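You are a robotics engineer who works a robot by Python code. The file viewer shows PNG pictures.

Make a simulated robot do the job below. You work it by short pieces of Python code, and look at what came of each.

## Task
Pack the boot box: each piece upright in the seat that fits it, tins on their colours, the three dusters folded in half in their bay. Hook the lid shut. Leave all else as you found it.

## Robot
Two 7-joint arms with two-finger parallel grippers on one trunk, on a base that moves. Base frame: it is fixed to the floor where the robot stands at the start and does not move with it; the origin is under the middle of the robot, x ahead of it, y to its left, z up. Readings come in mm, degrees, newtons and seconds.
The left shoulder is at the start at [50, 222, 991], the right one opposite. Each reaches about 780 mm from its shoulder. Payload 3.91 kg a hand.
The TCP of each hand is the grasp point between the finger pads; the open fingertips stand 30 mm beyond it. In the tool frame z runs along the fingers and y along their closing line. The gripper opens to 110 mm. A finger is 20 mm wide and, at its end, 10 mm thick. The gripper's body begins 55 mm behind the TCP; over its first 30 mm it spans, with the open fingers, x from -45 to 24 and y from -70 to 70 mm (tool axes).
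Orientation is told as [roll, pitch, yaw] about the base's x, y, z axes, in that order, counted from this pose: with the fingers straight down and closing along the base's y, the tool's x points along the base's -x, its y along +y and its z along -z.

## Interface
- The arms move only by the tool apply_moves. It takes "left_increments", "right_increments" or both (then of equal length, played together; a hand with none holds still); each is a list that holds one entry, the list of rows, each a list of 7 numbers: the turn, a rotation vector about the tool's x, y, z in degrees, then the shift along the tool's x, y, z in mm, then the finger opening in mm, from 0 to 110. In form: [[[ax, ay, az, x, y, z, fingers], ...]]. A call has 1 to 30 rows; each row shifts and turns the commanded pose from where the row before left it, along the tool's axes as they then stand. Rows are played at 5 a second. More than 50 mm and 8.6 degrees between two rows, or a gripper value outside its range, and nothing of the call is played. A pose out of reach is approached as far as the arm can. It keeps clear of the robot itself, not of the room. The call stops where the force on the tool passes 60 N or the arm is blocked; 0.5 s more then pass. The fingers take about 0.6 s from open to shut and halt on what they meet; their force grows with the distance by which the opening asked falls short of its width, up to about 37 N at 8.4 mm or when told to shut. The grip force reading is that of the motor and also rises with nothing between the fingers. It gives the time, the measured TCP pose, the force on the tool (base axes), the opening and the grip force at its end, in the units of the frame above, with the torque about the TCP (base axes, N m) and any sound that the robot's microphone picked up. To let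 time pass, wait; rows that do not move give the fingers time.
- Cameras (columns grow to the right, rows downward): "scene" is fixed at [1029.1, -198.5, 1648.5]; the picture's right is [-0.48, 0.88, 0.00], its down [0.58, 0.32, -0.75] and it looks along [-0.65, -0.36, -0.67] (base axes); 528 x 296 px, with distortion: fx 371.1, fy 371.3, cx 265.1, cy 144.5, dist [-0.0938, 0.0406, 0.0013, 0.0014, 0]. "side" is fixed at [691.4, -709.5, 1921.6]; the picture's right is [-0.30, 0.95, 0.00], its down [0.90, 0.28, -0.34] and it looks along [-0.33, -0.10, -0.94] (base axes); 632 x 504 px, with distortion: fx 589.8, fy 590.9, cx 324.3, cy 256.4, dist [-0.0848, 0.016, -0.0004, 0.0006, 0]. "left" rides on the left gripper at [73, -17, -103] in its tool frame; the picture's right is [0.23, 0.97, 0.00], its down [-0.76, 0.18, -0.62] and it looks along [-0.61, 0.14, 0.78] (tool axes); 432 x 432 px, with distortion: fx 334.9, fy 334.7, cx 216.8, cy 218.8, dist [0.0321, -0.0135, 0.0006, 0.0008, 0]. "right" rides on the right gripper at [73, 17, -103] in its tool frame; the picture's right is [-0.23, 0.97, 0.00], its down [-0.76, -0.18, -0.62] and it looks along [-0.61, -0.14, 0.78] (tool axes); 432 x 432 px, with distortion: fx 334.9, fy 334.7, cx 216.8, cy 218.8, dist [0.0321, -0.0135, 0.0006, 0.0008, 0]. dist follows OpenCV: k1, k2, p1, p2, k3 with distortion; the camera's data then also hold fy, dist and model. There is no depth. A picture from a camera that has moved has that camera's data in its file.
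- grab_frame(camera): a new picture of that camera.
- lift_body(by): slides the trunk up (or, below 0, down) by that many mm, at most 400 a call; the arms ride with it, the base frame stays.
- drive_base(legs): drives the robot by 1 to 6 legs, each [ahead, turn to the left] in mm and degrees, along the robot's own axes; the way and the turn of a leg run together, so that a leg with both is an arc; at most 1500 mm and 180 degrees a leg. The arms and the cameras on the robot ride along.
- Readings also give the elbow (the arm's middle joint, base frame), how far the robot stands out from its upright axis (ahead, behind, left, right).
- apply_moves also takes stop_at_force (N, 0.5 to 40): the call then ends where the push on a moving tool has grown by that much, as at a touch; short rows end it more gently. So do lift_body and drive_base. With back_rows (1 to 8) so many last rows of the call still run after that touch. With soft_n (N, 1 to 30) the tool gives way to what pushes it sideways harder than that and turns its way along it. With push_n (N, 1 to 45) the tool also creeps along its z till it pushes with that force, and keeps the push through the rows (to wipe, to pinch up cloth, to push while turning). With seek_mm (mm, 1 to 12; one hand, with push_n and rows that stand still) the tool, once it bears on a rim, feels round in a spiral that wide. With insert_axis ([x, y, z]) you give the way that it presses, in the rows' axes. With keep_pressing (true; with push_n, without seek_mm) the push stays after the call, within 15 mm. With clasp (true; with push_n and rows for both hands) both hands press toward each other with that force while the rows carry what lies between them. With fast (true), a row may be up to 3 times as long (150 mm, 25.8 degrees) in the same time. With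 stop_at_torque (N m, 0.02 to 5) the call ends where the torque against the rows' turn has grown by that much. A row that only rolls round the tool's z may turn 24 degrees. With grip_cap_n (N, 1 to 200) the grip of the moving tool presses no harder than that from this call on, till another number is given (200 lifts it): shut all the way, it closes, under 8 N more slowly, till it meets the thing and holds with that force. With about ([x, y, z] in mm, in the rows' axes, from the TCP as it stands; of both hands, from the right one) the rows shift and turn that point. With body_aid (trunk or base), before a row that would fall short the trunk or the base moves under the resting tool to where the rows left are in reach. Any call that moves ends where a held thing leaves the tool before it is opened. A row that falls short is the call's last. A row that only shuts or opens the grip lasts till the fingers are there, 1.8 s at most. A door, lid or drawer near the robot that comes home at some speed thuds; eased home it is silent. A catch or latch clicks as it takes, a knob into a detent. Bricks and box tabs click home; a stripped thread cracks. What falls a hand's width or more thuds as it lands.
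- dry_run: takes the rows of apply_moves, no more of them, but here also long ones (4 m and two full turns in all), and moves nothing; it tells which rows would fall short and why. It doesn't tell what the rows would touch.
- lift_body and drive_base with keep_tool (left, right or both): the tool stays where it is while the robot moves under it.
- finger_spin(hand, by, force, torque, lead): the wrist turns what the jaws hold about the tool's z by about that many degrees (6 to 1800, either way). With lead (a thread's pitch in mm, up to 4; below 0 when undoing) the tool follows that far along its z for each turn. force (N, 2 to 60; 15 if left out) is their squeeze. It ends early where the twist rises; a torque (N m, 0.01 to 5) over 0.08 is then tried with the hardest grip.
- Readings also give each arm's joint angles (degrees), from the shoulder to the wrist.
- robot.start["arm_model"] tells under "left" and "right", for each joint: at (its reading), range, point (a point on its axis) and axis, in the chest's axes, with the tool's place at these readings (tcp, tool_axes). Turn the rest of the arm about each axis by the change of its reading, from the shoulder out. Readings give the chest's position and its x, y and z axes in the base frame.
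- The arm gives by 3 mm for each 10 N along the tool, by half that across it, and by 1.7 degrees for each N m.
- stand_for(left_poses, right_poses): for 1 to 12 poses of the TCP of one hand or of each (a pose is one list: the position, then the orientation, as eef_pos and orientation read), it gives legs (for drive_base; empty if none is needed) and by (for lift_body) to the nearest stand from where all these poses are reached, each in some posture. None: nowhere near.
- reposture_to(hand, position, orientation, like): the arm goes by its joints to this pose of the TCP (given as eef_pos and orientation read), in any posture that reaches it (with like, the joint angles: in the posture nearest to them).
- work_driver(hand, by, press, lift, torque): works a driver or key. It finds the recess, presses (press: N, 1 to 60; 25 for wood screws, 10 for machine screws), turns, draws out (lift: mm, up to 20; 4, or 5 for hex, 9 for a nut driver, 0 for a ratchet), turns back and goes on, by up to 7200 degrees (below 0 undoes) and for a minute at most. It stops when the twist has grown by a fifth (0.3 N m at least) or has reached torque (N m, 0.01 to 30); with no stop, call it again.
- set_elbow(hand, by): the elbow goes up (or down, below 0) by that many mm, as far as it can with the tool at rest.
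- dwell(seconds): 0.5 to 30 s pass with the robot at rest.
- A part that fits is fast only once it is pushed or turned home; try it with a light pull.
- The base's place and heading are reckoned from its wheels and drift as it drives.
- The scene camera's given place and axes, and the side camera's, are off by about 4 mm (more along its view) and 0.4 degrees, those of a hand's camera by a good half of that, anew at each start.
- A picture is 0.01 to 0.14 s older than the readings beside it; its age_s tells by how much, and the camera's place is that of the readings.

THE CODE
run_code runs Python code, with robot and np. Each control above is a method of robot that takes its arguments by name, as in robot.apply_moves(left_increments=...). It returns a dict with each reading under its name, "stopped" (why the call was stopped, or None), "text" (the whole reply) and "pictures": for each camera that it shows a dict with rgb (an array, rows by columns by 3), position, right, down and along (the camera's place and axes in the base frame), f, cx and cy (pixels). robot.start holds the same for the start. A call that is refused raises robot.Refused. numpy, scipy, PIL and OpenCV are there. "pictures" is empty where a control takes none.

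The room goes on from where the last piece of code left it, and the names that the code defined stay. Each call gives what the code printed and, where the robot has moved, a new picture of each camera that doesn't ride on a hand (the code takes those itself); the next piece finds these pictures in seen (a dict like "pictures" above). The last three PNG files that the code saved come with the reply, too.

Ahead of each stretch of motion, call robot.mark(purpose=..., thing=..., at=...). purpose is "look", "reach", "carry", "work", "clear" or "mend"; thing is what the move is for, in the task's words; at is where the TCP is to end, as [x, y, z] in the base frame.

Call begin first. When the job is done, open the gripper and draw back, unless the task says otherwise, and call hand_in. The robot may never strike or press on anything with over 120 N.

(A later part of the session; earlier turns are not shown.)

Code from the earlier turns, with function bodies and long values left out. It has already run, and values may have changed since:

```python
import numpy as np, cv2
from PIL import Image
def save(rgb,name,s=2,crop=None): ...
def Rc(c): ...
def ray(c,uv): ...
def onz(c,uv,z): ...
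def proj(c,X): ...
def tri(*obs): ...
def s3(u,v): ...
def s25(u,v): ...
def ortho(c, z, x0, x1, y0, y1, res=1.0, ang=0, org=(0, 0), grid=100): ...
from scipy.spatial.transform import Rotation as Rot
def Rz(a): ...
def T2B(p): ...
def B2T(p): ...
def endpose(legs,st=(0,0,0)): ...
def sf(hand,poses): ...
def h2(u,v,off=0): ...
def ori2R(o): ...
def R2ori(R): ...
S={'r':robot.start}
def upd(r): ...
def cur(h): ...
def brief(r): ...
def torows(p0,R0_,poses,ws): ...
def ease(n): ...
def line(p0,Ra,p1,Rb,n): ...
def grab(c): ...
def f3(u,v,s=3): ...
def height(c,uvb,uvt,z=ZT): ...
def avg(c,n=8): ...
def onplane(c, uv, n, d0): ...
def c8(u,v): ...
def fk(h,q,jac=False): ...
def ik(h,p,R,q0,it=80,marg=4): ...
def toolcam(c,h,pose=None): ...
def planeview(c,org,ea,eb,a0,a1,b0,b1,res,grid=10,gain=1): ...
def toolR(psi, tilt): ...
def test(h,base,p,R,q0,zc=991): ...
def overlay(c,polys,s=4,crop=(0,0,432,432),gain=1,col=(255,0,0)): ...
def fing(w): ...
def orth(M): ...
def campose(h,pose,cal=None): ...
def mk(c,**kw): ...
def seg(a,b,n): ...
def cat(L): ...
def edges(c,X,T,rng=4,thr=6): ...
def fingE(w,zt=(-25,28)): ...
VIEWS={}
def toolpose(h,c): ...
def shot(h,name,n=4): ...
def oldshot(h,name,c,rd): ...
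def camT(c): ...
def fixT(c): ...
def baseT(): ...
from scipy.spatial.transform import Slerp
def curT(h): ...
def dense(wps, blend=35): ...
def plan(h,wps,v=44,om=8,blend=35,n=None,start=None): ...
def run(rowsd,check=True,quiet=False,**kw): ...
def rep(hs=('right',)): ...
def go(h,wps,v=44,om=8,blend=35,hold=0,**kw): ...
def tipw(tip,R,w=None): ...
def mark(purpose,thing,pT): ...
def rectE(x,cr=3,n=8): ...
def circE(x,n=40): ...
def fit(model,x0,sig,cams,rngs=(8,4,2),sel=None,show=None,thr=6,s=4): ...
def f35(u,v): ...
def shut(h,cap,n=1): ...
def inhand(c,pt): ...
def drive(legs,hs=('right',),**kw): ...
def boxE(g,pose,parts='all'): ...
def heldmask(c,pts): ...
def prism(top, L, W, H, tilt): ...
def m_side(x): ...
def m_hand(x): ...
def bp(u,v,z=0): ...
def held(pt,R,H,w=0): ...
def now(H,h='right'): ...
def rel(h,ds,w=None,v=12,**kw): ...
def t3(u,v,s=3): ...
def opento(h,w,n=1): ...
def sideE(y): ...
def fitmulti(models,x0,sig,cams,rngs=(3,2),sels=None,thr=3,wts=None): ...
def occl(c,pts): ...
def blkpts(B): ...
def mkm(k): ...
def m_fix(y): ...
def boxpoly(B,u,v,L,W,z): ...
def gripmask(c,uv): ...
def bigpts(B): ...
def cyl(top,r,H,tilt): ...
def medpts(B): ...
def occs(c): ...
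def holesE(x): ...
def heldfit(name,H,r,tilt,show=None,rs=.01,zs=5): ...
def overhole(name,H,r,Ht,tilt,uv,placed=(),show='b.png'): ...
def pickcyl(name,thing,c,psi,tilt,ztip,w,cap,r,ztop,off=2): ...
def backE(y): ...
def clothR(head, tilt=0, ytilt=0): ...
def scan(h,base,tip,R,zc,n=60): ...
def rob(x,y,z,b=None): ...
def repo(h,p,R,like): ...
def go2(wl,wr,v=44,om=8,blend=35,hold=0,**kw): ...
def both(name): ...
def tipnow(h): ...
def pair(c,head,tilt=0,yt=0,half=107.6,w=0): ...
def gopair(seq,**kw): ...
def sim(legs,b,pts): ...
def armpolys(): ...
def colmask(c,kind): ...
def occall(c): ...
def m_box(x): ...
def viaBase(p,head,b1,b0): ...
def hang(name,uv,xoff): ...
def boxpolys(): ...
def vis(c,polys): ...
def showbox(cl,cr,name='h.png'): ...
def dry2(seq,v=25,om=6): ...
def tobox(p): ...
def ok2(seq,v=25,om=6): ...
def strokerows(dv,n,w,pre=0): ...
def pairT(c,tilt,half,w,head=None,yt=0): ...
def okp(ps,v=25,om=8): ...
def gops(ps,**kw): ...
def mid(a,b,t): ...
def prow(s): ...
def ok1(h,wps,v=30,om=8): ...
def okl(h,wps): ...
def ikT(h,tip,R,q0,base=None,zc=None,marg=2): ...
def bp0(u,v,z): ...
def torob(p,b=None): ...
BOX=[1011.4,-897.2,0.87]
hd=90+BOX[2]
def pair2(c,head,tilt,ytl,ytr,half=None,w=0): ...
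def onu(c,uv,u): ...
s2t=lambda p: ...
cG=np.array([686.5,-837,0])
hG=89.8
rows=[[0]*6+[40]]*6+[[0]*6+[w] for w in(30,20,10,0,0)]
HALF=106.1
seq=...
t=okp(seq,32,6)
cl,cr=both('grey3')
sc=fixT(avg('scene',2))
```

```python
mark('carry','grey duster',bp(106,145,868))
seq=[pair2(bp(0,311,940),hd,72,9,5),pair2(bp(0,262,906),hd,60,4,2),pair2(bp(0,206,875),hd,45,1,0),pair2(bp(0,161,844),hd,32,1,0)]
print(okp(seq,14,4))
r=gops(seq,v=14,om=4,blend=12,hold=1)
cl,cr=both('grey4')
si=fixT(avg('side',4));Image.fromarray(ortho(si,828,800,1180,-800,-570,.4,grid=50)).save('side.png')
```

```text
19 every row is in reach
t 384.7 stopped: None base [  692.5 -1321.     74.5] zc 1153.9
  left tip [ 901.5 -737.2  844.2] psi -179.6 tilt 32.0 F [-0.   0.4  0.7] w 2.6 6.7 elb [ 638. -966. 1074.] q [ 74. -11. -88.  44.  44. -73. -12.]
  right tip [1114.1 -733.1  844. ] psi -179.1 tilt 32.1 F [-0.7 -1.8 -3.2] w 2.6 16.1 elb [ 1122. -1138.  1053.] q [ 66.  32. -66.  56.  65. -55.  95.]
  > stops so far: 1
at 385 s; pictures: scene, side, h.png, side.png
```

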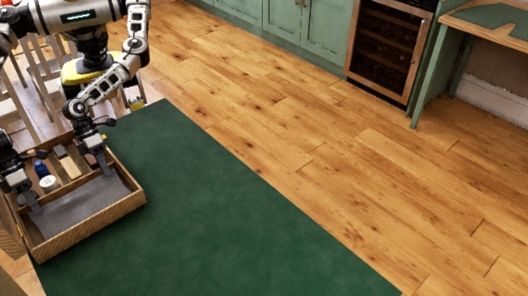

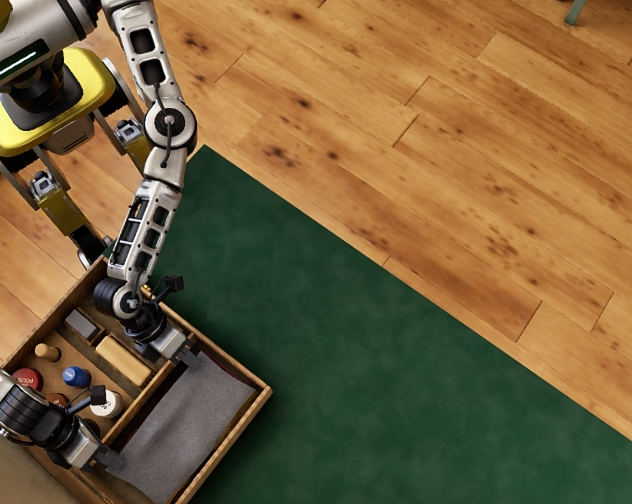

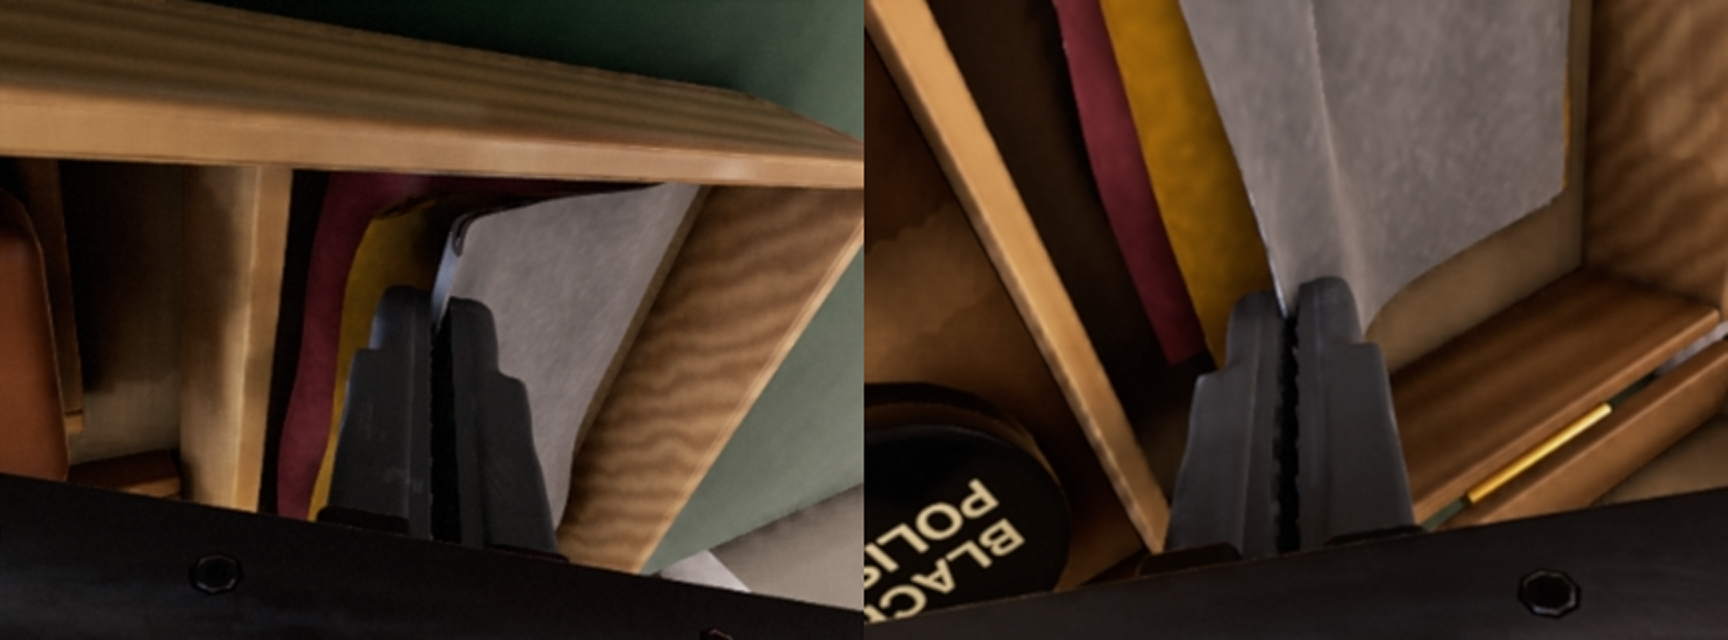

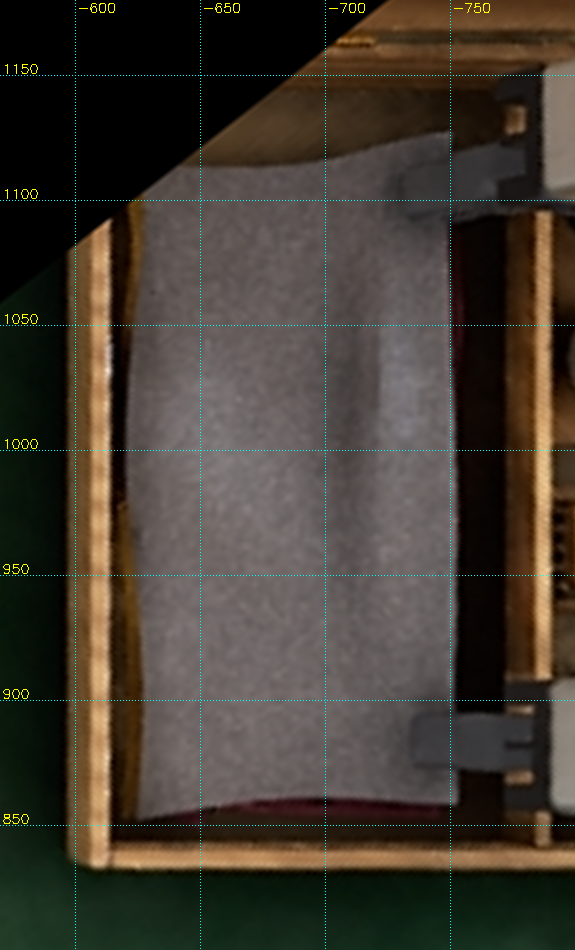

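```python
mark('clear','grey duster',bp(100,115,960))
r=run({h:[[0]*6+[16]]*2 for h in('left','right')},check=False,quiet=True)
r=gopair([(bp(0,146,868),hd,32,1,HALF,16),(bp(-10,128,935),hd,25,0,HALF,22)],v=18,om=4,blend=15)
cl,cr=both('grey5')
si=fixT(avg('side',4));Image.fromarray(ortho(si,828,800,1180,-800,-570,.4,grid=50)).save('side.png')
sc=fixT(avg('scene',4));save(sc['rgb'],'scene.png',6,(0,110,170,270))
```

```text
t 387.5 stopped: None base [  692.7 -1321.2    74.5] zc 1154.1
  left tip [ 893.  -771.   935.4] psi -179.3 tilt 25.1 F [-0.3  0.4  1.7] w 21.8 0.1 elb [ 617. -945. 1118.] q [ 82.  -6. -81.  58.  54. -89. -12.]
  right tip [1105.  -768.1  935.4] psi -179.1 tilt 25.0 F [ 0.7 -0.5 -2.6] w 21.5 0.0 elb [ 1145. -1145.  1097.] q [ 75.  37. -66.  68.  68. -74. 101.]
  > stops so far: 1
at 388 s; pictures: scene, side, h.png, side.png, scene.png
```

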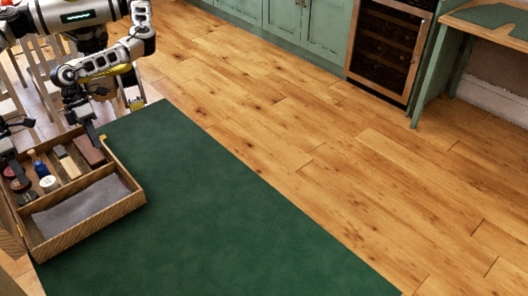

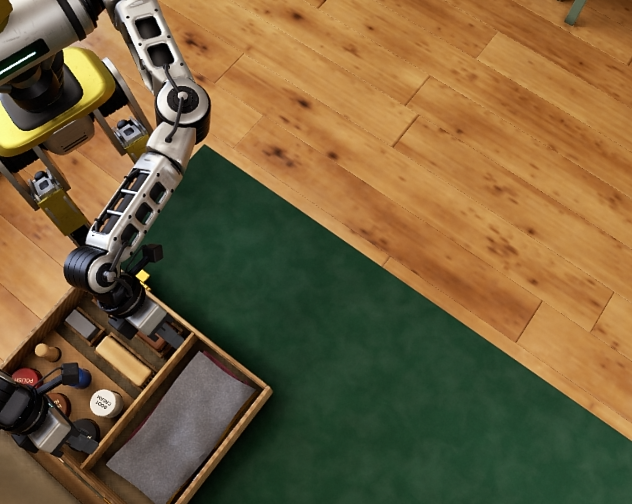

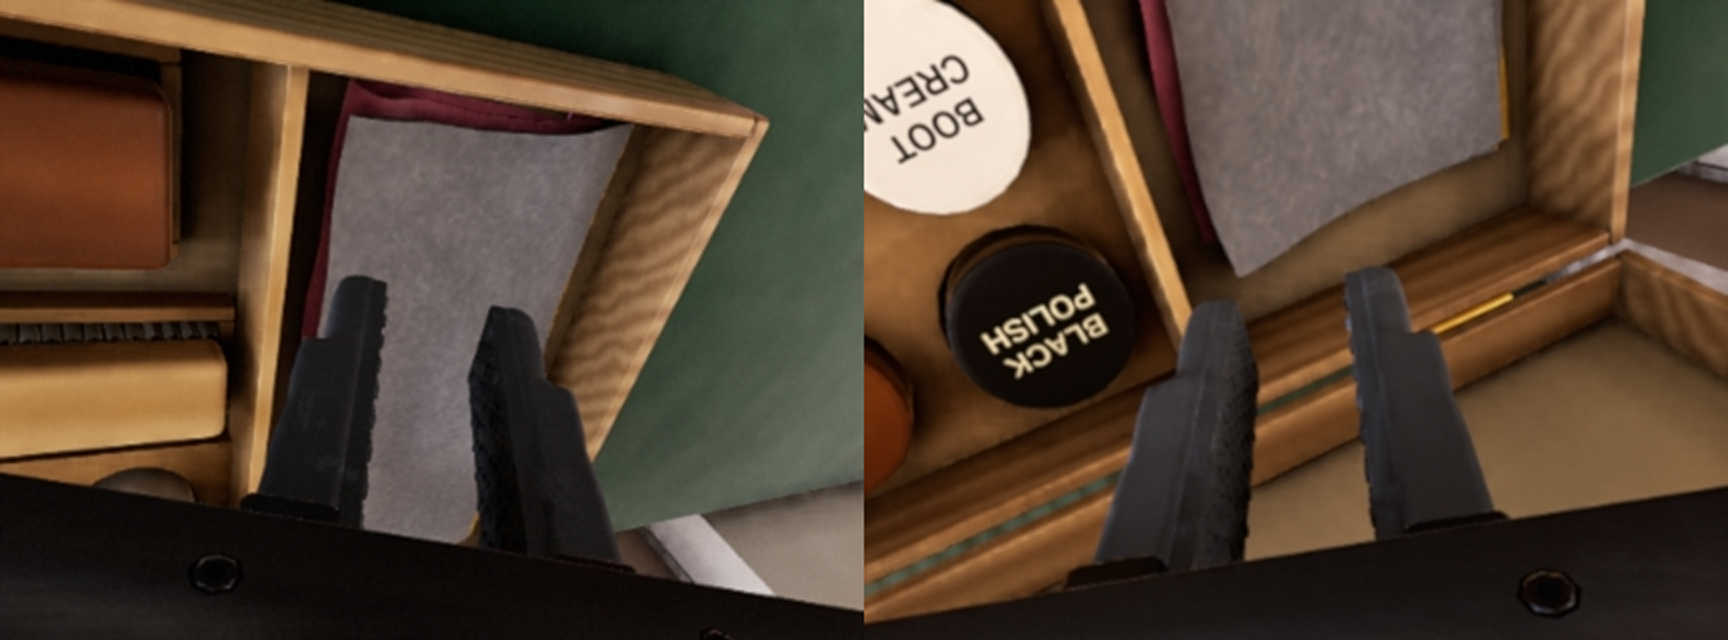

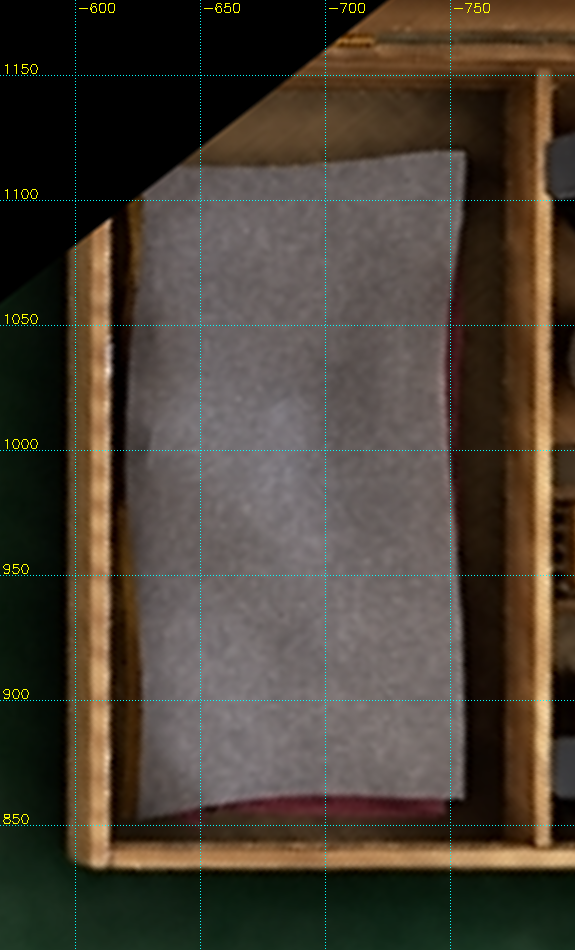

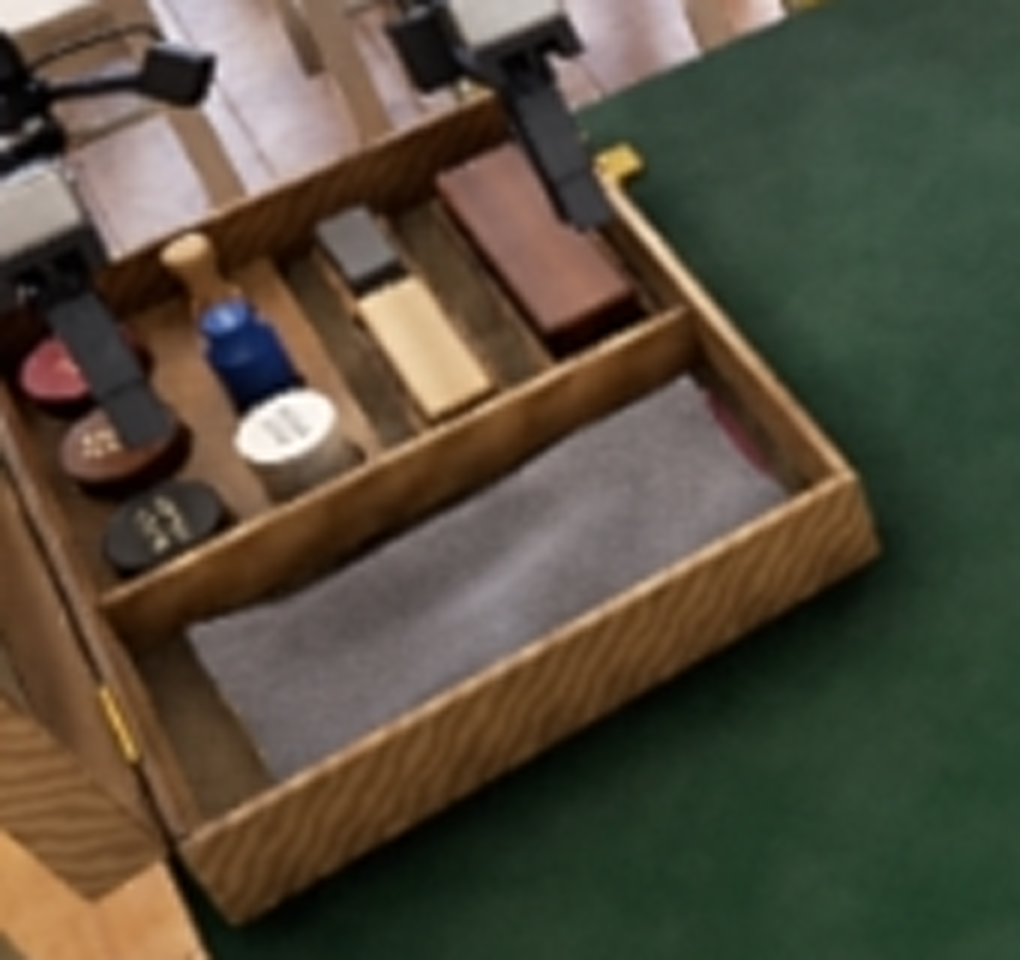

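```python
pts=np.array([[1200,-1020,1170],[1200,-915,1175],[1190,-1020,1000],[1200,-700,1175]],float)
for n,c in VIEWS.items():
    try: ct=camT(c)
    except Exception as e: ct=c
    C=(pts-np.array(ct['position']))@Rc(ct).T;uv=proj(ct,pts)
    ok=(C[:,2]>20)&(np.abs(C[:,0]/C[:,2])<.7)&(np.abs(C[:,1]/C[:,2])<.7)&(uv[:,1]<290)
    if ok.any(): print(n,ok.astype(int),uv[ok].round().tolist(),np.round(ct['position']))
print(list(VIEWS))
```

```text
['r0', 'l0', 'r1', 'blk1', 'blk2', 'blk3', 'carry1', 'seat1', 'seat2', 'seat3', 'seat4', 'big1', 'big2', 'big3', 'bs1', 'bs2', 'bs3', 'bs4', 'bs5', 'med1', 'med2', 'med3', 'ms1', 'ms2', 'ms3', 'bk1', 'bk2', 'bk3', 'bk4', 'bk5', 'bk6', 'rd1', 'rd2', 'rd3', 'rd4', 'rd6', 'br1', 'br2', 'br3', 'br4', 'br6', 'cr1', 'cr2', 'cr3', 'cr4', 'cr6', 'wx1', 'wx2', 'wx3', 'wx4', 'wx6', 'db1', 'db2', 'db3', 'db4', 'db6', 'pkL1', 'pkR1', 'pk2L', 'pk2R', 'pk3L', 'pk3R', 'pk4L', 'pk4R', 'pk5L', 'pk5R', 'pk6L', 'pk6R', 'pk7L', 'pk7R', 'pk8L', 'pk8R', 'pinkhold2L', 'pinkhold2R', 'pinklay1L', 'pinklay1R', 'pinklay2L', 'pinklay2R', 'pinklay3L', 'pinklay3R', 'pinkm1L', 'pinkm1R', 'pinkm2L', 'pinkm2R', 'pinkm3L', 'pinkm3R', 'pinkm4L', 'pinkm4R', 'pinkm5L', 'pinkm5R', 'front2L', 'front2R', 'front3L', 'front3R', 'pinkf1', 'pinkf2', 'pinkf3', 'pinkf4', 'pinkf5', 'yel1L', 'yel1R', 'yel2L', 'yel2R', 'yel3L', 'yel3R', 'yel4L', 'yel4R', 'yel5L', 'yel5R', 'yel6L', 'yel6R', 'yel7L', 'yel7R', 'yel8L', 'yel8R', 'grey1L', 'grey1R', 'grey2L', 'grey2R', 'grey3L', 'grey3R', 'grey4L', 'grey4R', 'grey5L', 'grey5R']
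at 388 s; pictures: none, as the robot has not moved
```

```python
HG_=np.array([164.,0,855])
def lidax(th):
    t=np.radians(th);return np.array([-np.cos(t),0,np.sin(t)]),np.array([np.sin(t),0,np.cos(t)])
def lidpt(th,r,n,v):
    er,en=lidax(th);q=HG_+r*er+n*en+[0,v,0];return bp(*q)
def lidR(th,phi,s=1,pitch=0):
    er,en=lidax(th);f=np.radians(phi);ev=np.array([0,1.,0])
    z=np.cos(f)*ev+np.sin(f)*er;x=s*(-np.sin(f)*ev+np.cos(f)*er)
    p=np.radians(pitch);z=np.cos(p)*z-np.sin(p)*en
    return Rz(BOX[2])@np.column_stack([x,np.cross(z,x),z])
qn=np.array(S['r']['right_joint angles'])
for s in(1,-1):
  for phi in(-15,0,20,35):
    for q0 in (qn,qn*[1,1,1,1,1,-1,1]+[0,0,0,0,-180,0,-180]):
        q=q0.copy();out=[]
        for th,pi_ in[(2,30),(20,20),(45,8),(70,0),(97,0)]:
            q,ep,er_,el=ikT('right',lidpt(th,295,15,-110),lidR(th,phi,s,pi_),q,marg=6);out.append((th,q,ep,er_,el))
        print('s',s,'phi',phi)
        for o in out[::2]: print('   ',o[0],o[1],o[2],o[3],o[4])
```

```text
s 1 phi -15
    2 [ 16.  34. -73. 138. -33. -92. 162.] 17.1 1.3 [ 1085. -1300.   908.]
    45 [ 15.  52.  -5. 138.  39. -60. 166.] 111.4 8.1 [ 1164. -1332.   982.]
    97 [ 27.  33.  46. 117.  69. -97. 166.] 0.0 0.0 [ 1119. -1261.   943.]
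s 1 phi -15
    2 [  96.    2. -141.  138. -158.  106.   63.] 18.4 2.7 [  998. -1045.  1168.]
    45 [ 108.   81. -113.  138. -158.   39.   32.] 111.3 8.1 [ 1218. -1349.  1166.]
    97 [112. 111. -96. 117. -69.  34. -14.] 0.0 0.0 [ 1174. -1485.  1120.]
s 1 phi 0
    2 [ 20.  48. -75. 138. -26. -70. 165.] 32.2 1.6 [ 1141. -1311.   955.]
    45 [-26.  60.  12. 138.  30. -13. 166.] 77.7 8.2 [ 1160. -1446.  1017.]
    97 [-39.  59.  57. 120. 107. -27. 158.] 0.0 0.0 [ 1152. -1479.  1037.]
s 1 phi 0
    2 [ -38.  -17.   -5.  138. -158.   46. -130.] 32.8 5.1 [  793. -1460.   917.]
    45 [  10.  -17.   39.  138. -121.   88.  -92.] 77.6 8.2 [  865. -1251.   873.]
    97 [  44.    8.   63.  120. -125.  109.  -35.] 0.0 0.0 [ 1033. -1144.   952.]
s 1 phi 20
    2 [ 22.  65. -69. 138. -11. -37. 156.] 21.3 1.5 [ 1188. -1344.  1024.]
    45 [-41.  64.  17. 138.  44.  13. 145.] 24.5 2.9 [ 1163. -1469.  1048.]
    97 [-13.  36.  42. 118. 112. -28. 132.] 0.0 0.0 [ 1088. -1420.   924.]
s 1 phi 20
    2 [ -17.   40.  -22.  138. -158.   40.  -80.] 21.2 1.5 [ 1086. -1431.   927.]
    45 [ -38.   60.   16.  138. -158.  -10.  -14.] 24.4 2.9 [ 1151. -1473.  1028.]
    97 [ -55.   63.   50.  118. -126.  -21.   28.] 0.1 0.0 [ 1159. -1492.  1074.]
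s 1 phi 35
    2 [ 22.  72. -63. 137.  18. -21. 128.] 0.1 0.0 [ 1201. -1358.  1055.]
    45 [-39.  69.  12. 133.  35.  29. 152.] 0.0 0.0 [ 1176. -1455.  1063.]
    97 [-60.  77.  38. 121.  92.  52. 166.] 26.2 6.7 [ 1191. -1450.  1112.]
s 1 phi 35
    2 [  17.   71.  -56.  137. -158.   22.  -58.] 0.1 0.0 [ 1197. -1364.  1047.]
    45 [ -43.   74.   13.  133. -137.  -32.  -36.] 0.0 0.0 [ 1186. -1447.  1083.]
    97 [ -47.   69.   32.  113. -110.  -45.    9.] 0.0 0.0 [ 1176. -1465.  1077.]
s -1 phi -15
    2 [  69.   27. -122.  138.   -8. -109.   27.] 17.0 1.3 [ 1104. -1124.  1046.]
    45 [ 66.  81. -69. 138.  27. -41.  23.] 111.5 8.1 [ 1217. -1351.  1135.]
    97 [ 86. 111. -78. 117. 124. -25. -23.] 0.1 0.0 [ 1170. -1494.  1164.]
s -1 phi -15
    2 [  96.    2. -141.  138. -158.  106. -117.] 18.4 2.7 [  998. -1045.  1168.]
    45 [ 107.   81. -112.  138. -158.   39. -148.] 111.4 8.1 [ 1218. -1349.  1165.]
    97 [  83.  110.  -75.  124.  -90.   21. -166.] 23.3 6.2 [ 1173. -1490.  1169.]
s -1 phi 0
    2 [  66.   42. -123.  138.  -22.  -84.   16.] 32.1 1.6 [ 1157. -1183.  1051.]
    45 [ 63.  93. -91. 138. -60. -25.  89.] 77.7 8.2 [ 1209. -1408.  1151.]
    97 [ 127.  118. -115.  120.  -61.   19.  150.] 0.0 0.0 [ 1158. -1494.  1074.]
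s -1 phi 0
    2 [ 103.   -1. -141.  138. -158.   95. -122.] 51.8 9.2 [  984. -1045.  1204.]
    45 [ 131.  102. -141.  138. -158.   10. -166.] 79.8 9.8 [ 1196. -1436.  1111.]
    97 [  74.  114.  -81.  120. -140.  -13. -121.] 0.2 0.0 [ 1164. -1502.  1185.]
s -1 phi 20
    2 [-52. -17.   3. 131.  77. -42. 166.] 82.7 20.2 [  781. -1513.   962.]
    45 [-31.  26.  -6. 138. 158.  -7. 166.] 79.7 15.7 [ 1011. -1485.   914.]
    97 [ 26. -17.  13. 138. 158.  50. 166.] 123.8 47.1 [  878. -1174.   905.]
s -1 phi 20
    2 [ -17.   40.  -22.  138. -158.   40.  100.] 21.2 1.5 [ 1086. -1431.   927.]
    45 [ -38.   60.   16.  138. -158.  -10.  166.] 24.4 2.9 [ 1151. -1473.  1028.]
    97 [-13.  36.  42. 118. -68.  28. 132.] 0.0 0.0 [ 1088. -1420.   924.]
s -1 phi 35
    2 [-36. -17.  16. 124.  73. -68. 166.] 87.2 21.1 [  801. -1458.   911.]
    45 [-33.  29.  -4. 138. 158. -19. 166.] 82.6 16.6 [ 1027. -1492.   926.]
    97 [ 26. -17.  10. 138. 158.  49. 166.] 152.0 47.2 [  877. -1174.   905.]
s -1 phi 35
    2 [   2.   65.  -39.  137. -145.   26.  105.] 0.2 0.0 [ 1181. -1385.  1019.]
    45 [ -13.   96.  -27.  133. -114.  -50.  125.] 0.0 0.0 [ 1212. -1391.  1170.]
    97 [ 119.  103. -141.  121.  -88.  -52.  166.] 26.2 6.7 [ 1191. -1450.  1114.]
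at 388 s; pictures: none, as the robot has not moved
```

```python
for back in (180,240):
  bb=endpose([[-back,0]],baseT());print('BASE',np.round(bb))
  for s in(1,-1):
    for phi in(-20,0,20):
        q=qn.copy();out=[]
        for th,pi_ in[(2,30),(20,20),(45,8),(70,0),(97,0)]:
            q,ep,er_,el=ikT('right',lidpt(th,295,15,-110),lidR(th,phi,s,pi_),q,bb,marg=6);out.append((th,q,ep,er_,el))
        print('s',s,'phi',phi)
        for o in out[::2]: print('   ',o[0],o[1],o[2],o[3],o[4])
```

```text
BASE [  645. -1495.    74.]
s 1 phi -20
    2 [ 42.  30. -68. 113.  -6. -80. 166.] 0.0 0.0 [ 1051. -1365.   961.]
    45 [ 34.  33. -21. 126.  18. -76. 166.] 0.1 0.0 [ 1064. -1395.   955.]
    97 [ 51.  38.  12.  79.  59. -77. 159.] 0.0 0.0 [ 1102. -1368.  1023.]
s 1 phi 0
    2 [ 43.  43. -69. 115.   4. -55. 156.] 0.0 0.0 [ 1098. -1399.   991.]
    45 [ 24.  48. -21. 123.  26. -38. 166.] 0.0 0.0 [ 1108. -1466.   976.]
    97 [ 33.  51.   2.  86.  86. -37. 156.] 0.0 0.0 [ 1127. -1455.  1008.]
s 1 phi 20
    2 [ 42.  50. -63. 110.  31. -32. 124.] 0.0 0.0 [ 1118. -1424.  1007.]
    45 [ 29.  60. -36. 111.  53.   3. 144.] 0.1 0.0 [ 1140. -1487.  1024.]
    97 [ 21.  63. -12.  91.  87.   6. 166.] 24.7 9.8 [ 1143. -1511.  1029.]
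s -1 phi -20
    2 [  87.   28. -120.  112.   13.  -78.   27.] 0.0 0.0 [ 1063. -1278.  1129.]
    45 [ 102.   60. -104.  126.   21.  -57.   40.] 0.0 0.0 [ 1155. -1415.  1182.]
    97 [107.  74. -99.  79. 119. -31. -20.] 0.0 0.0 [ 1169. -1487.  1180.]
s -1 phi 0
    2 [  85.   41. -118.  115.    1.  -54.   15.] 0.1 0.0 [ 1110. -1329.  1124.]
    45 [ 85.  69. -96. 123. -10. -32.  52.] 0.0 0.0 [ 1166. -1460.  1140.]
    97 [ 81.  78. -81.  86.  -4.   9.  99.] 0.0 0.0 [ 1170. -1506.  1145.]
s -1 phi 20
    2 [ 98. -17. 141.  94. -44. -87. 133.] 84.6 9.5 [  877. -1209.  1180.]
    45 [ 115.  -17.  141.  110.  -29. -109.  166.] 15.2 8.6 [  874. -1227.  1260.]
    97 [164.  50. 141. 128. -63. -80. 166.] 194.9 19.2 [ 1118. -1507.  1323.]
BASE [  629. -1552.    74.]
s 1 phi -20
    2 [ 50.  28. -70.  99.  -1. -72. 166.] 0.0 0.0 [ 1029. -1392.   983.]
    45 [ 43.  32. -28. 111.  19. -68. 166.] 0.0 0.0 [ 1052. -1423.   979.]
    97 [ 63.  37.  -0.  61.  62. -68. 153.] 0.0 0.0 [ 1089. -1400.  1064.]
s 1 phi 0
    2 [ 48.  38. -67. 102.  11. -49. 150.] 0.1 0.0 [ 1067. -1427.   994.]
    45 [ 38.  47. -33. 109.  28. -32. 166.] 0.1 0.0 [ 1096. -1481.   998.]
    97 [ 50.  50. -16.  69.  95. -33. 145.] 0.0 0.0 [ 1115. -1467.  1042.]
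s 1 phi 20
    2 [ 48.  43. -64.  96.  44. -29. 111.] 0.0 0.0 [ 1087. -1443.  1008.]
    45 [ 68.  61. -82.  96.  77.  18. 133.] 0.0 0.0 [ 1137. -1483.  1097.]
    97 [ 51.  63. -49.  79.  96.  14. 166.] 22.7 11.0 [ 1139. -1515.  1073.]
s -1 phi -20
    2 [  87.   25. -118.   99.   16.  -68.   22.] 0.0 0.0 [ 1037. -1328.  1130.]
    45 [  99.   53. -102.  111.   24.  -50.   37.] 0.0 0.0 [ 1126. -1440.  1181.]
    97 [100.  61. -92.  61. 125. -34. -29.] 0.1 0.0 [ 1141. -1479.  1180.]
s -1 phi 0
    2 [  86.   37. -116.  102.    6.  -44.   12.] 0.0 0.0 [ 1080. -1369.  1126.]
    45 [ 81.  61. -90. 109.  -6. -26.  47.] 0.0 0.0 [ 1140. -1478.  1128.]
    97 [ 92.  66. -95.  69.  13.  14.  86.] 0.0 0.0 [ 1147. -1500.  1158.]
s -1 phi 20
    2 [ 96. -17. 141.  78. -44. -74. 142.] 65.1 7.8 [  861. -1266.  1169.]
    45 [ 109.  -15.  141.   98.  -23. -106.  166.] 25.0 10.4 [  867. -1276.  1233.]
    97 [164.  47. 141. 128. -59. -79. 166.] 242.6 22.1 [ 1091. -1558.  1337.]
at 388 s; pictures: none, as the robot has not moved
```

```python
cA=camT(VIEWS['grey1R']);cB=camT(VIEWS['yel5L'])
save(np.clip(255*(cA['rgb']/255.)**.8,0,255).astype('u1'),'a.png',10,(40,170,140,265))
save(np.clip(255*(cB['rgb']/255.)**.8,0,255).astype('u1'),'b.png',10,(90,150,190,215))
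print(cA['position'],cB['position'])
hp=np.array([[988-175,-901.3-40,825.]])
for n,c in VIEWS.items():
    ct=camT(c);C=((hp-np.array(ct['position']))@Rc(ct).T)[0];uv=proj(ct,hp)[0]
    if C[2]>20 and 0<uv[0]<432 and 0<uv[1]<260 and C[2]<330: print(n,uv.round(),round(C[2]),np.round(ct['position']))
```

```text
[ 726.5 -822.4 1015.1] [ 644.4 -966.6 1125.6]
bs1 [326.  82.] 233 [ 870. -890. 1077.]
bs2 [349.  68.] 158 [ 864. -903.  998.]
bs3 [354.  57.] 146 [ 863. -901.  985.]
bs4 [353.  58.] 147 [ 864. -901.  985.]
bs5 [358.  59.] 232 [ 895. -882. 1080.]
pinkf2 [ 24. 183.] 90 [ 839. -681.  933.]
yel2R [379. 190.] 248 [ 700. -114.  929.]
yel5L [129. 151.] 328 [ 644. -967. 1126.]
grey1R [ 69. 174.] 219 [ 726. -822. 1015.]
at 388 s; pictures: a.png, b.png
```

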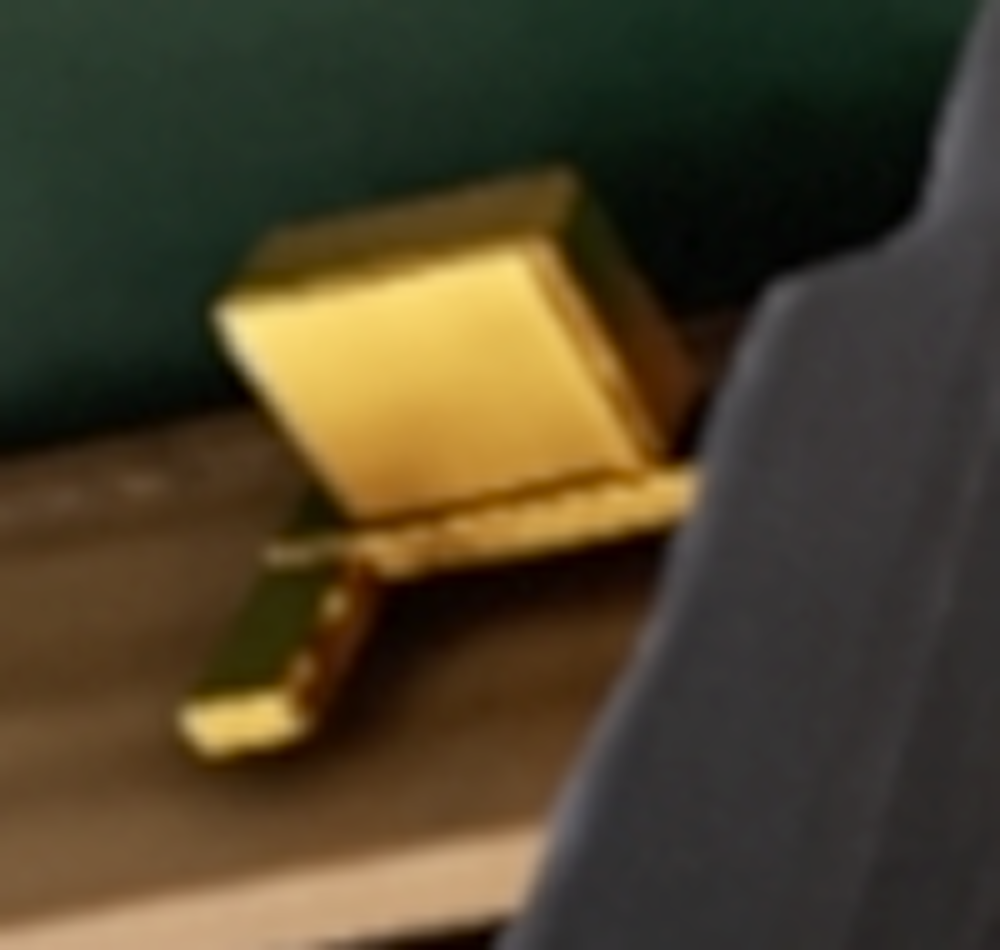

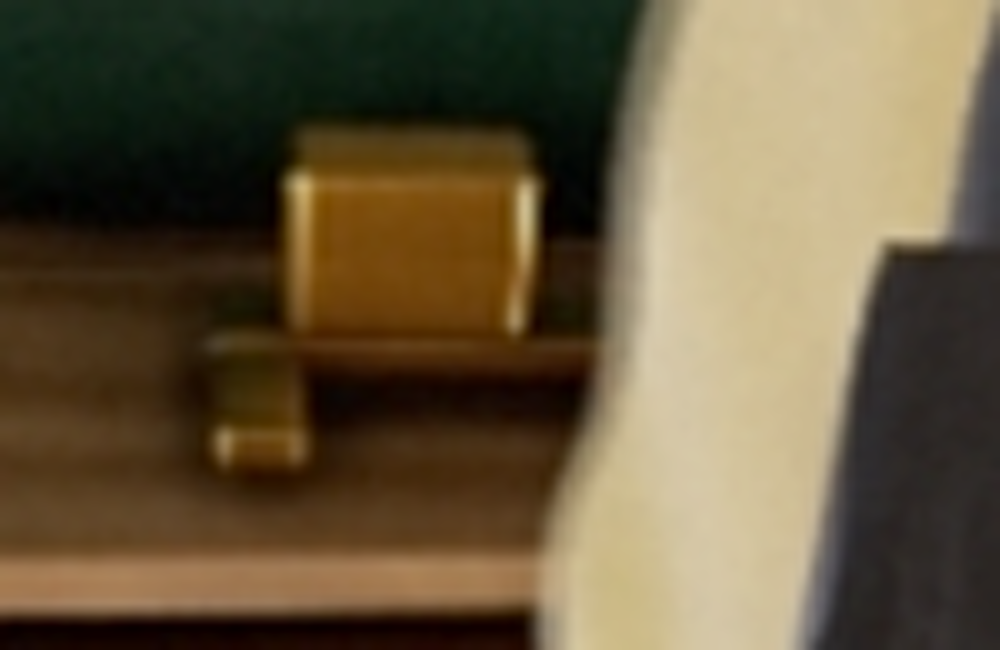

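```python
pa=lambda x,y:(40+x/10-.45,170+y/10-.45);pb=lambda x,y:(90+x/10-.45,150+y/10-.45)
for nm,a_,b_ in [('tab front top right',(208,312),(282,178)),('tab front top left',(548,236),(543,180)),('tab front bot left',(572,168),(527,126)),('tab front bot right',(262,236),(298,125)),('tab root top right',(352,528),(290,333)),('tab root top left',(665,462),(530,335)),('nose top front right',(175,712),(212,430)),('nose top front left',(300,692),(308,428)),('nose top back right',(205,762),(218,468))]:
    X,e=tri((cA,pa(*a_)),(cB,pb(*b_)));print(nm,tobox(X),e)
c3=camT(VIEWS['bs3']);save(np.clip(255*(c3['rgb']/255.)**.8,0,255).astype('u1'),'a.png',6,(270,0,432,140))
Image.fromarray(ortho(fixT(avg('side',10)),828,790,850,-1000,-890,.12,grid=10)).save('b.png')
```

```text
tab front top right [-185.9  -51.6  833.7] [0.1, 0.1]
tab front top left [-186.6  -26.8  834.5] [0.1, 0.1]
tab front bot left [-187.   -27.6  825.9] [0.5, 0.5]
tab front bot right [-187.2  -49.8  826.6] [0.2, 0.2]
tab root top right [-167.9  -50.9  834.5] [0.1, 0.1]
tab root top left [-168.3  -27.3  835. ] [0.1, 0.1]
nose top front right [-166.7  -58.8  849.6] [0.3, 0.3]
nose top front left [-166.6  -49.9  849.6] [0.6, 0.6]
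nose top back right [-163.   -58.3  850.7] [0.3, 0.3]
at 388 s; pictures: a.png, b.png
```

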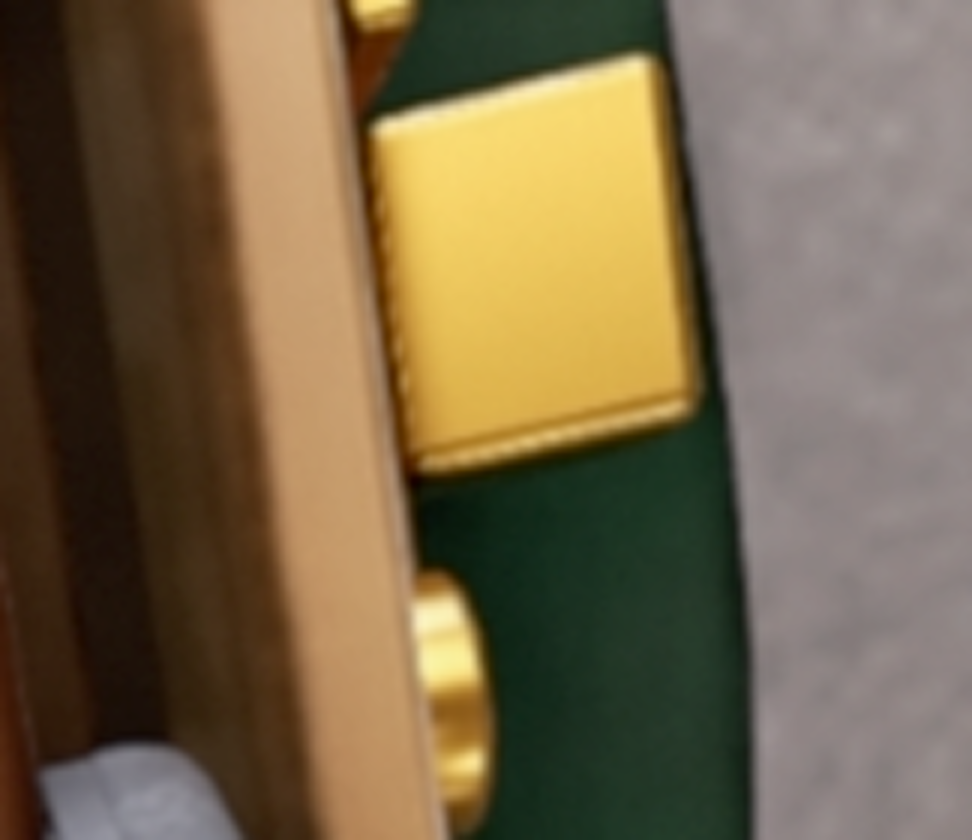

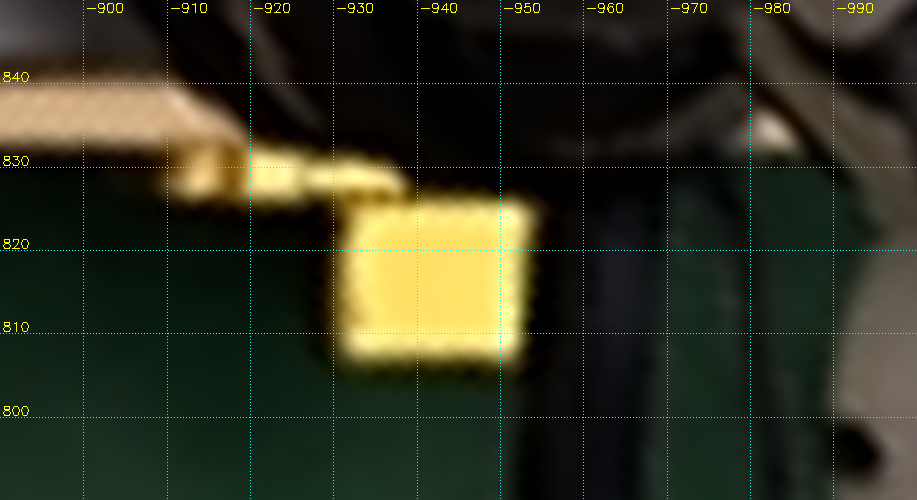

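```python
bb=endpose([[-225,0]],baseT());print(np.round(bb))
ql=np.array(S['r']['left_joint angles'])
for psi,t in [(25,58),(35,56),(45,55)]:
    R=toolR(psi+BOX[2],t)
    for q0 in ([80,10,-85,70,70,-60,-140],[60,20,-40,70,60,-60,-160],[80,20,-85,70,-100,50,20]):
        print(psi,t,ikT('left',bp(-180,-44,810),R,q0,bb,marg=5),ikT('left',bp(-234,-69,847),R,q0,bb,marg=5)[:3])
q=qn.copy()
for th,pi_ in[(97,0),(85,0),(70,0),(55,3),(40,8),(20,18),(2,30)]:
    q,ep,er_,el=ikT('right',lidpt(th,295,15,-110),lidR(th,-20,-1,pi_),q if th<97 else [100,61,-92,61,125,-34,-29],bb,marg=6);print(th,q,ep,el)
```

```text
[  633. -1538.    74.]
25 58 (array([  71.,   17., -104.,   63.,   69.,   -7., -167.]), np.float64(0.1), np.float64(0.0), array([  437., -1150.,  1053.])) (array([  67.,   33.,  -92.,   84.,   52.,  -17., -158.]), np.float64(0.1), np.float64(0.1))
25 58 (array([  71.,   17., -104.,   63.,   69.,   -7., -167.]), np.float64(0.1), np.float64(0.0), array([  437., -1150.,  1054.])) (array([  62.,   32.,  -85.,   84.,   56.,  -20., -167.]), np.float64(0.0), np.float64(0.0))
25 58 (array([  65.,   18.,  -94.,   63., -108.,   12.,    2.]), np.float64(0.1), np.float64(0.0), array([  431., -1158.,  1032.])) (array([  65.,   33.,  -89.,   84., -126.,   18.,   18.]), np.float64(0.0), np.float64(0.0))
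35 56 (array([  63.,   17.,  -89.,   68.,   33.,  -23., -138.]), np.float64(0.0), np.float64(0.0), array([  433., -1164.,  1021.])) (array([  64.,   31.,  -89.,   89.,   29.,  -29., -133.]), np.float64(0.0), np.float64(0.0))
35 56 (array([  48.,   14.,  -64.,   68.,   36.,  -31., -165.]), np.float64(0.0), np.float64(0.0), array([  439., -1199.,   966.])) (array([  40.,   24.,  -54.,   89.,   34.,  -42., -167.]), np.float64(0.0), np.float64(0.0))
35 56 (array([  61.,   17.,  -87.,   68., -147.,   23.,   39.]), np.float64(0.0), np.float64(0.0), array([  433., -1166.,  1016.])) (array([  63.,   31.,  -87.,   89., -150.,   30.,   45.]), np.float64(0.0), np.float64(0.0))
45 55 (array([  63.,   15.,  -90.,   71.,   19.,  -34., -118.]), np.float64(0.1), np.float64(0.0), array([  446., -1165.,  1020.])) (array([  65.,   28.,  -91.,   91.,   18.,  -41., -115.]), np.float64(0.1), np.float64(0.0))
45 55 (array([  43.,    9.,  -56.,   71.,   16.,  -40., -152.]), np.float64(0.0), np.float64(0.0), array([  459., -1221.,   944.])) (array([  39.,   21.,  -55.,   91.,   18.,  -49., -150.]), np.float64(0.0), np.float64(0.0))
45 55 (array([  61.,   15.,  -87.,   70., -159.,   34.,   57.]), np.float64(2.0), np.float64(0.8), array([  446., -1167.,  1014.])) (array([  53.,   27.,  -73.,   91., -159.,   44.,   47.]), np.float64(1.7), np.float64(0.7))
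97 [101.  65. -93.  66. 124. -33. -27.] 0.0 [ 1149. -1482.  1180.]
85 [ 113.   67. -108.   85.   93.  -24.    0.] 0.0 [ 1150. -1499.  1201.]
70 [ 114.   65. -111.  102.   47.  -32.   37.] 0.1 [ 1148. -1491.  1207.]
55 [ 110.   59. -110.  112.   27.  -44.   45.] 0.0 [ 1140. -1459.  1205.]
40 [ 105.   50. -113.  116.   17.  -55.   45.] 0.0 [ 1122. -1413.  1200.]
20 [  99.   36. -120.  113.   13.  -65.   39.] 0.0 [ 1081. -1350.  1183.]
2 [  93.   23. -126.  103.   18.  -68.   31.] 0.0 [ 1031. -1305.  1158.]
at 388 s; pictures: none, as the robot has not moved
```

```python
mark('reach','lid',lidpt(97,305,15,-228))
r=drive([[-225,0]],('left','right'))
cl,cr=both('lid0');showbox(cl,cr)
RL0=lidR(97,-20,-1);RH=toolR(38+BOX[2],56)
pR,Rr0=curT('right');pL,RL=curT('left')
sl=lambda A,B,t:Slerp([0,1],Rot.from_matrix([A,B]))(t).as_matrix()
wr=[tipw(bp(75,-175,1010),sl(Rr0,RL0,.4),35),tipw(lidpt(97,322,15,-195),RL0,55)]
wl=[tipw(bp(-225,-85,915),sl(RL,RH,.6),8),tipw(bp(-240,-92,862),RH,0)]
print(ok1('right',wr,40,8.3));print(ok1('left',wl,40,8.3))
print(np.degrees(Rot.from_matrix(RL.T@RH).magnitude()),np.degrees(Rot.from_matrix(Rr0.T@RL0).magnitude()))
```

```text
t 389.5 stopped: None base [  632.4 -1537.9    74.8] zc 1154.1
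  left tip [ 830.8 -987.1  935.6] psi -179.1 tilt 25.1 F [0.8 0.4 2.8] w 21.8 0.0 elb [  555. -1162.  1119.] q [ 82.  -6. -81.  58.  54. -89. -12.]
  right tip [1042.9 -983.1  935.4] psi -178.9 tilt 25.0 F [-1.6  0.1 -3. ] w 21.5 0.1 elb [ 1084. -1359.  1097.] q [ 75.  37. -66.  68.  68. -74. 101.]
  > stops so far: 1
15 every row is in reach
21 every row is in reach
135.75940441790056 93.4923335012574
at 390 s; pictures: scene, side, h.png
```

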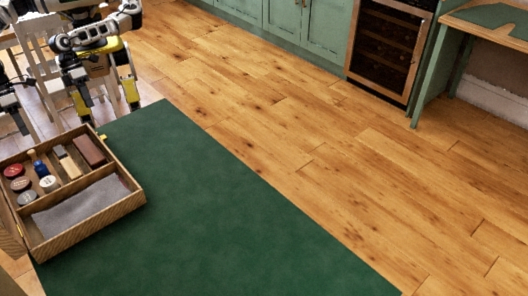

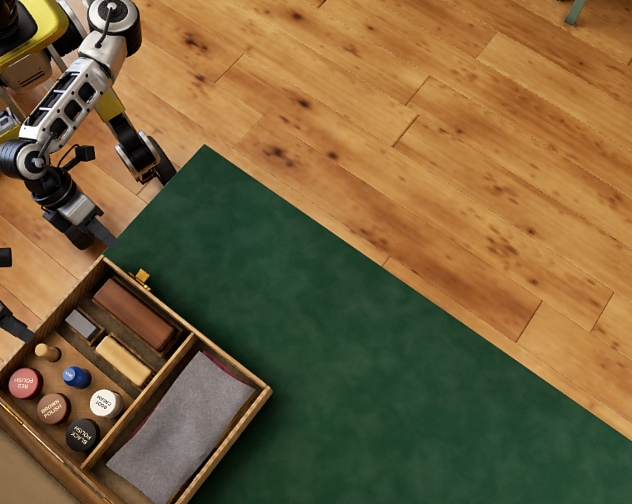

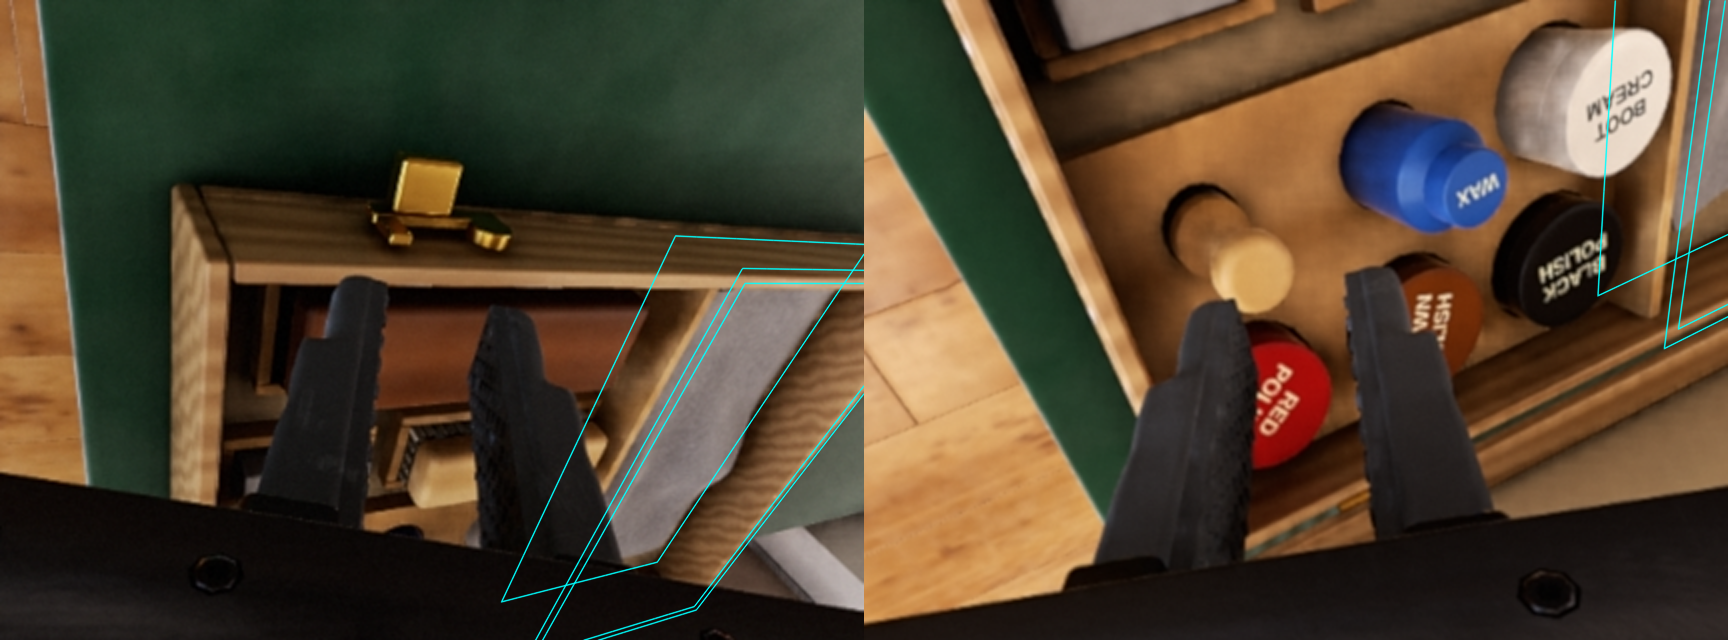

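```python
for c in(cl,cr): gripmask(c,np.zeros((1,2)));occall(c)
x=fit(m_box,[*BOX,-2],[5,5,1,2],[cl,cr],show='a.png')
save(np.clip(255*(cl['rgb']/255.)**.8,0,255).astype('u1'),'b.png',6,(75,65,275,155))
def onzb(c,uv,z): return tobox(onz(c,uv,z))
for nm,uv,z in [('foot corner',(87,92),799),('top outer corner',(108,131),854),('top outer corner',(108,131),858),('inner corner',(117.5,142),854),('tab FR',(199,77),834),('tab FL',(232,81),834),('boss',(245,115),830)]: print(nm,onzb(cl,uv,z))
```

```text
fit [1008.86, -894.58, 0.79, -0.44] med px 0.48 n 244
foot corner [-158.1 -119.5  799. ]
top outer corner [-156.5 -116.3  854. ]
top outer corner [-158.6 -117.1  858. ]
inner corner [-149.2 -110.3  854. ]
tab FR [-187.3  -53.4  834. ]
tab FL [-186.9  -27.3  834. ]
boss [-160.5   -5.1  830. ]
at 390 s; pictures: a.png, b.png
```

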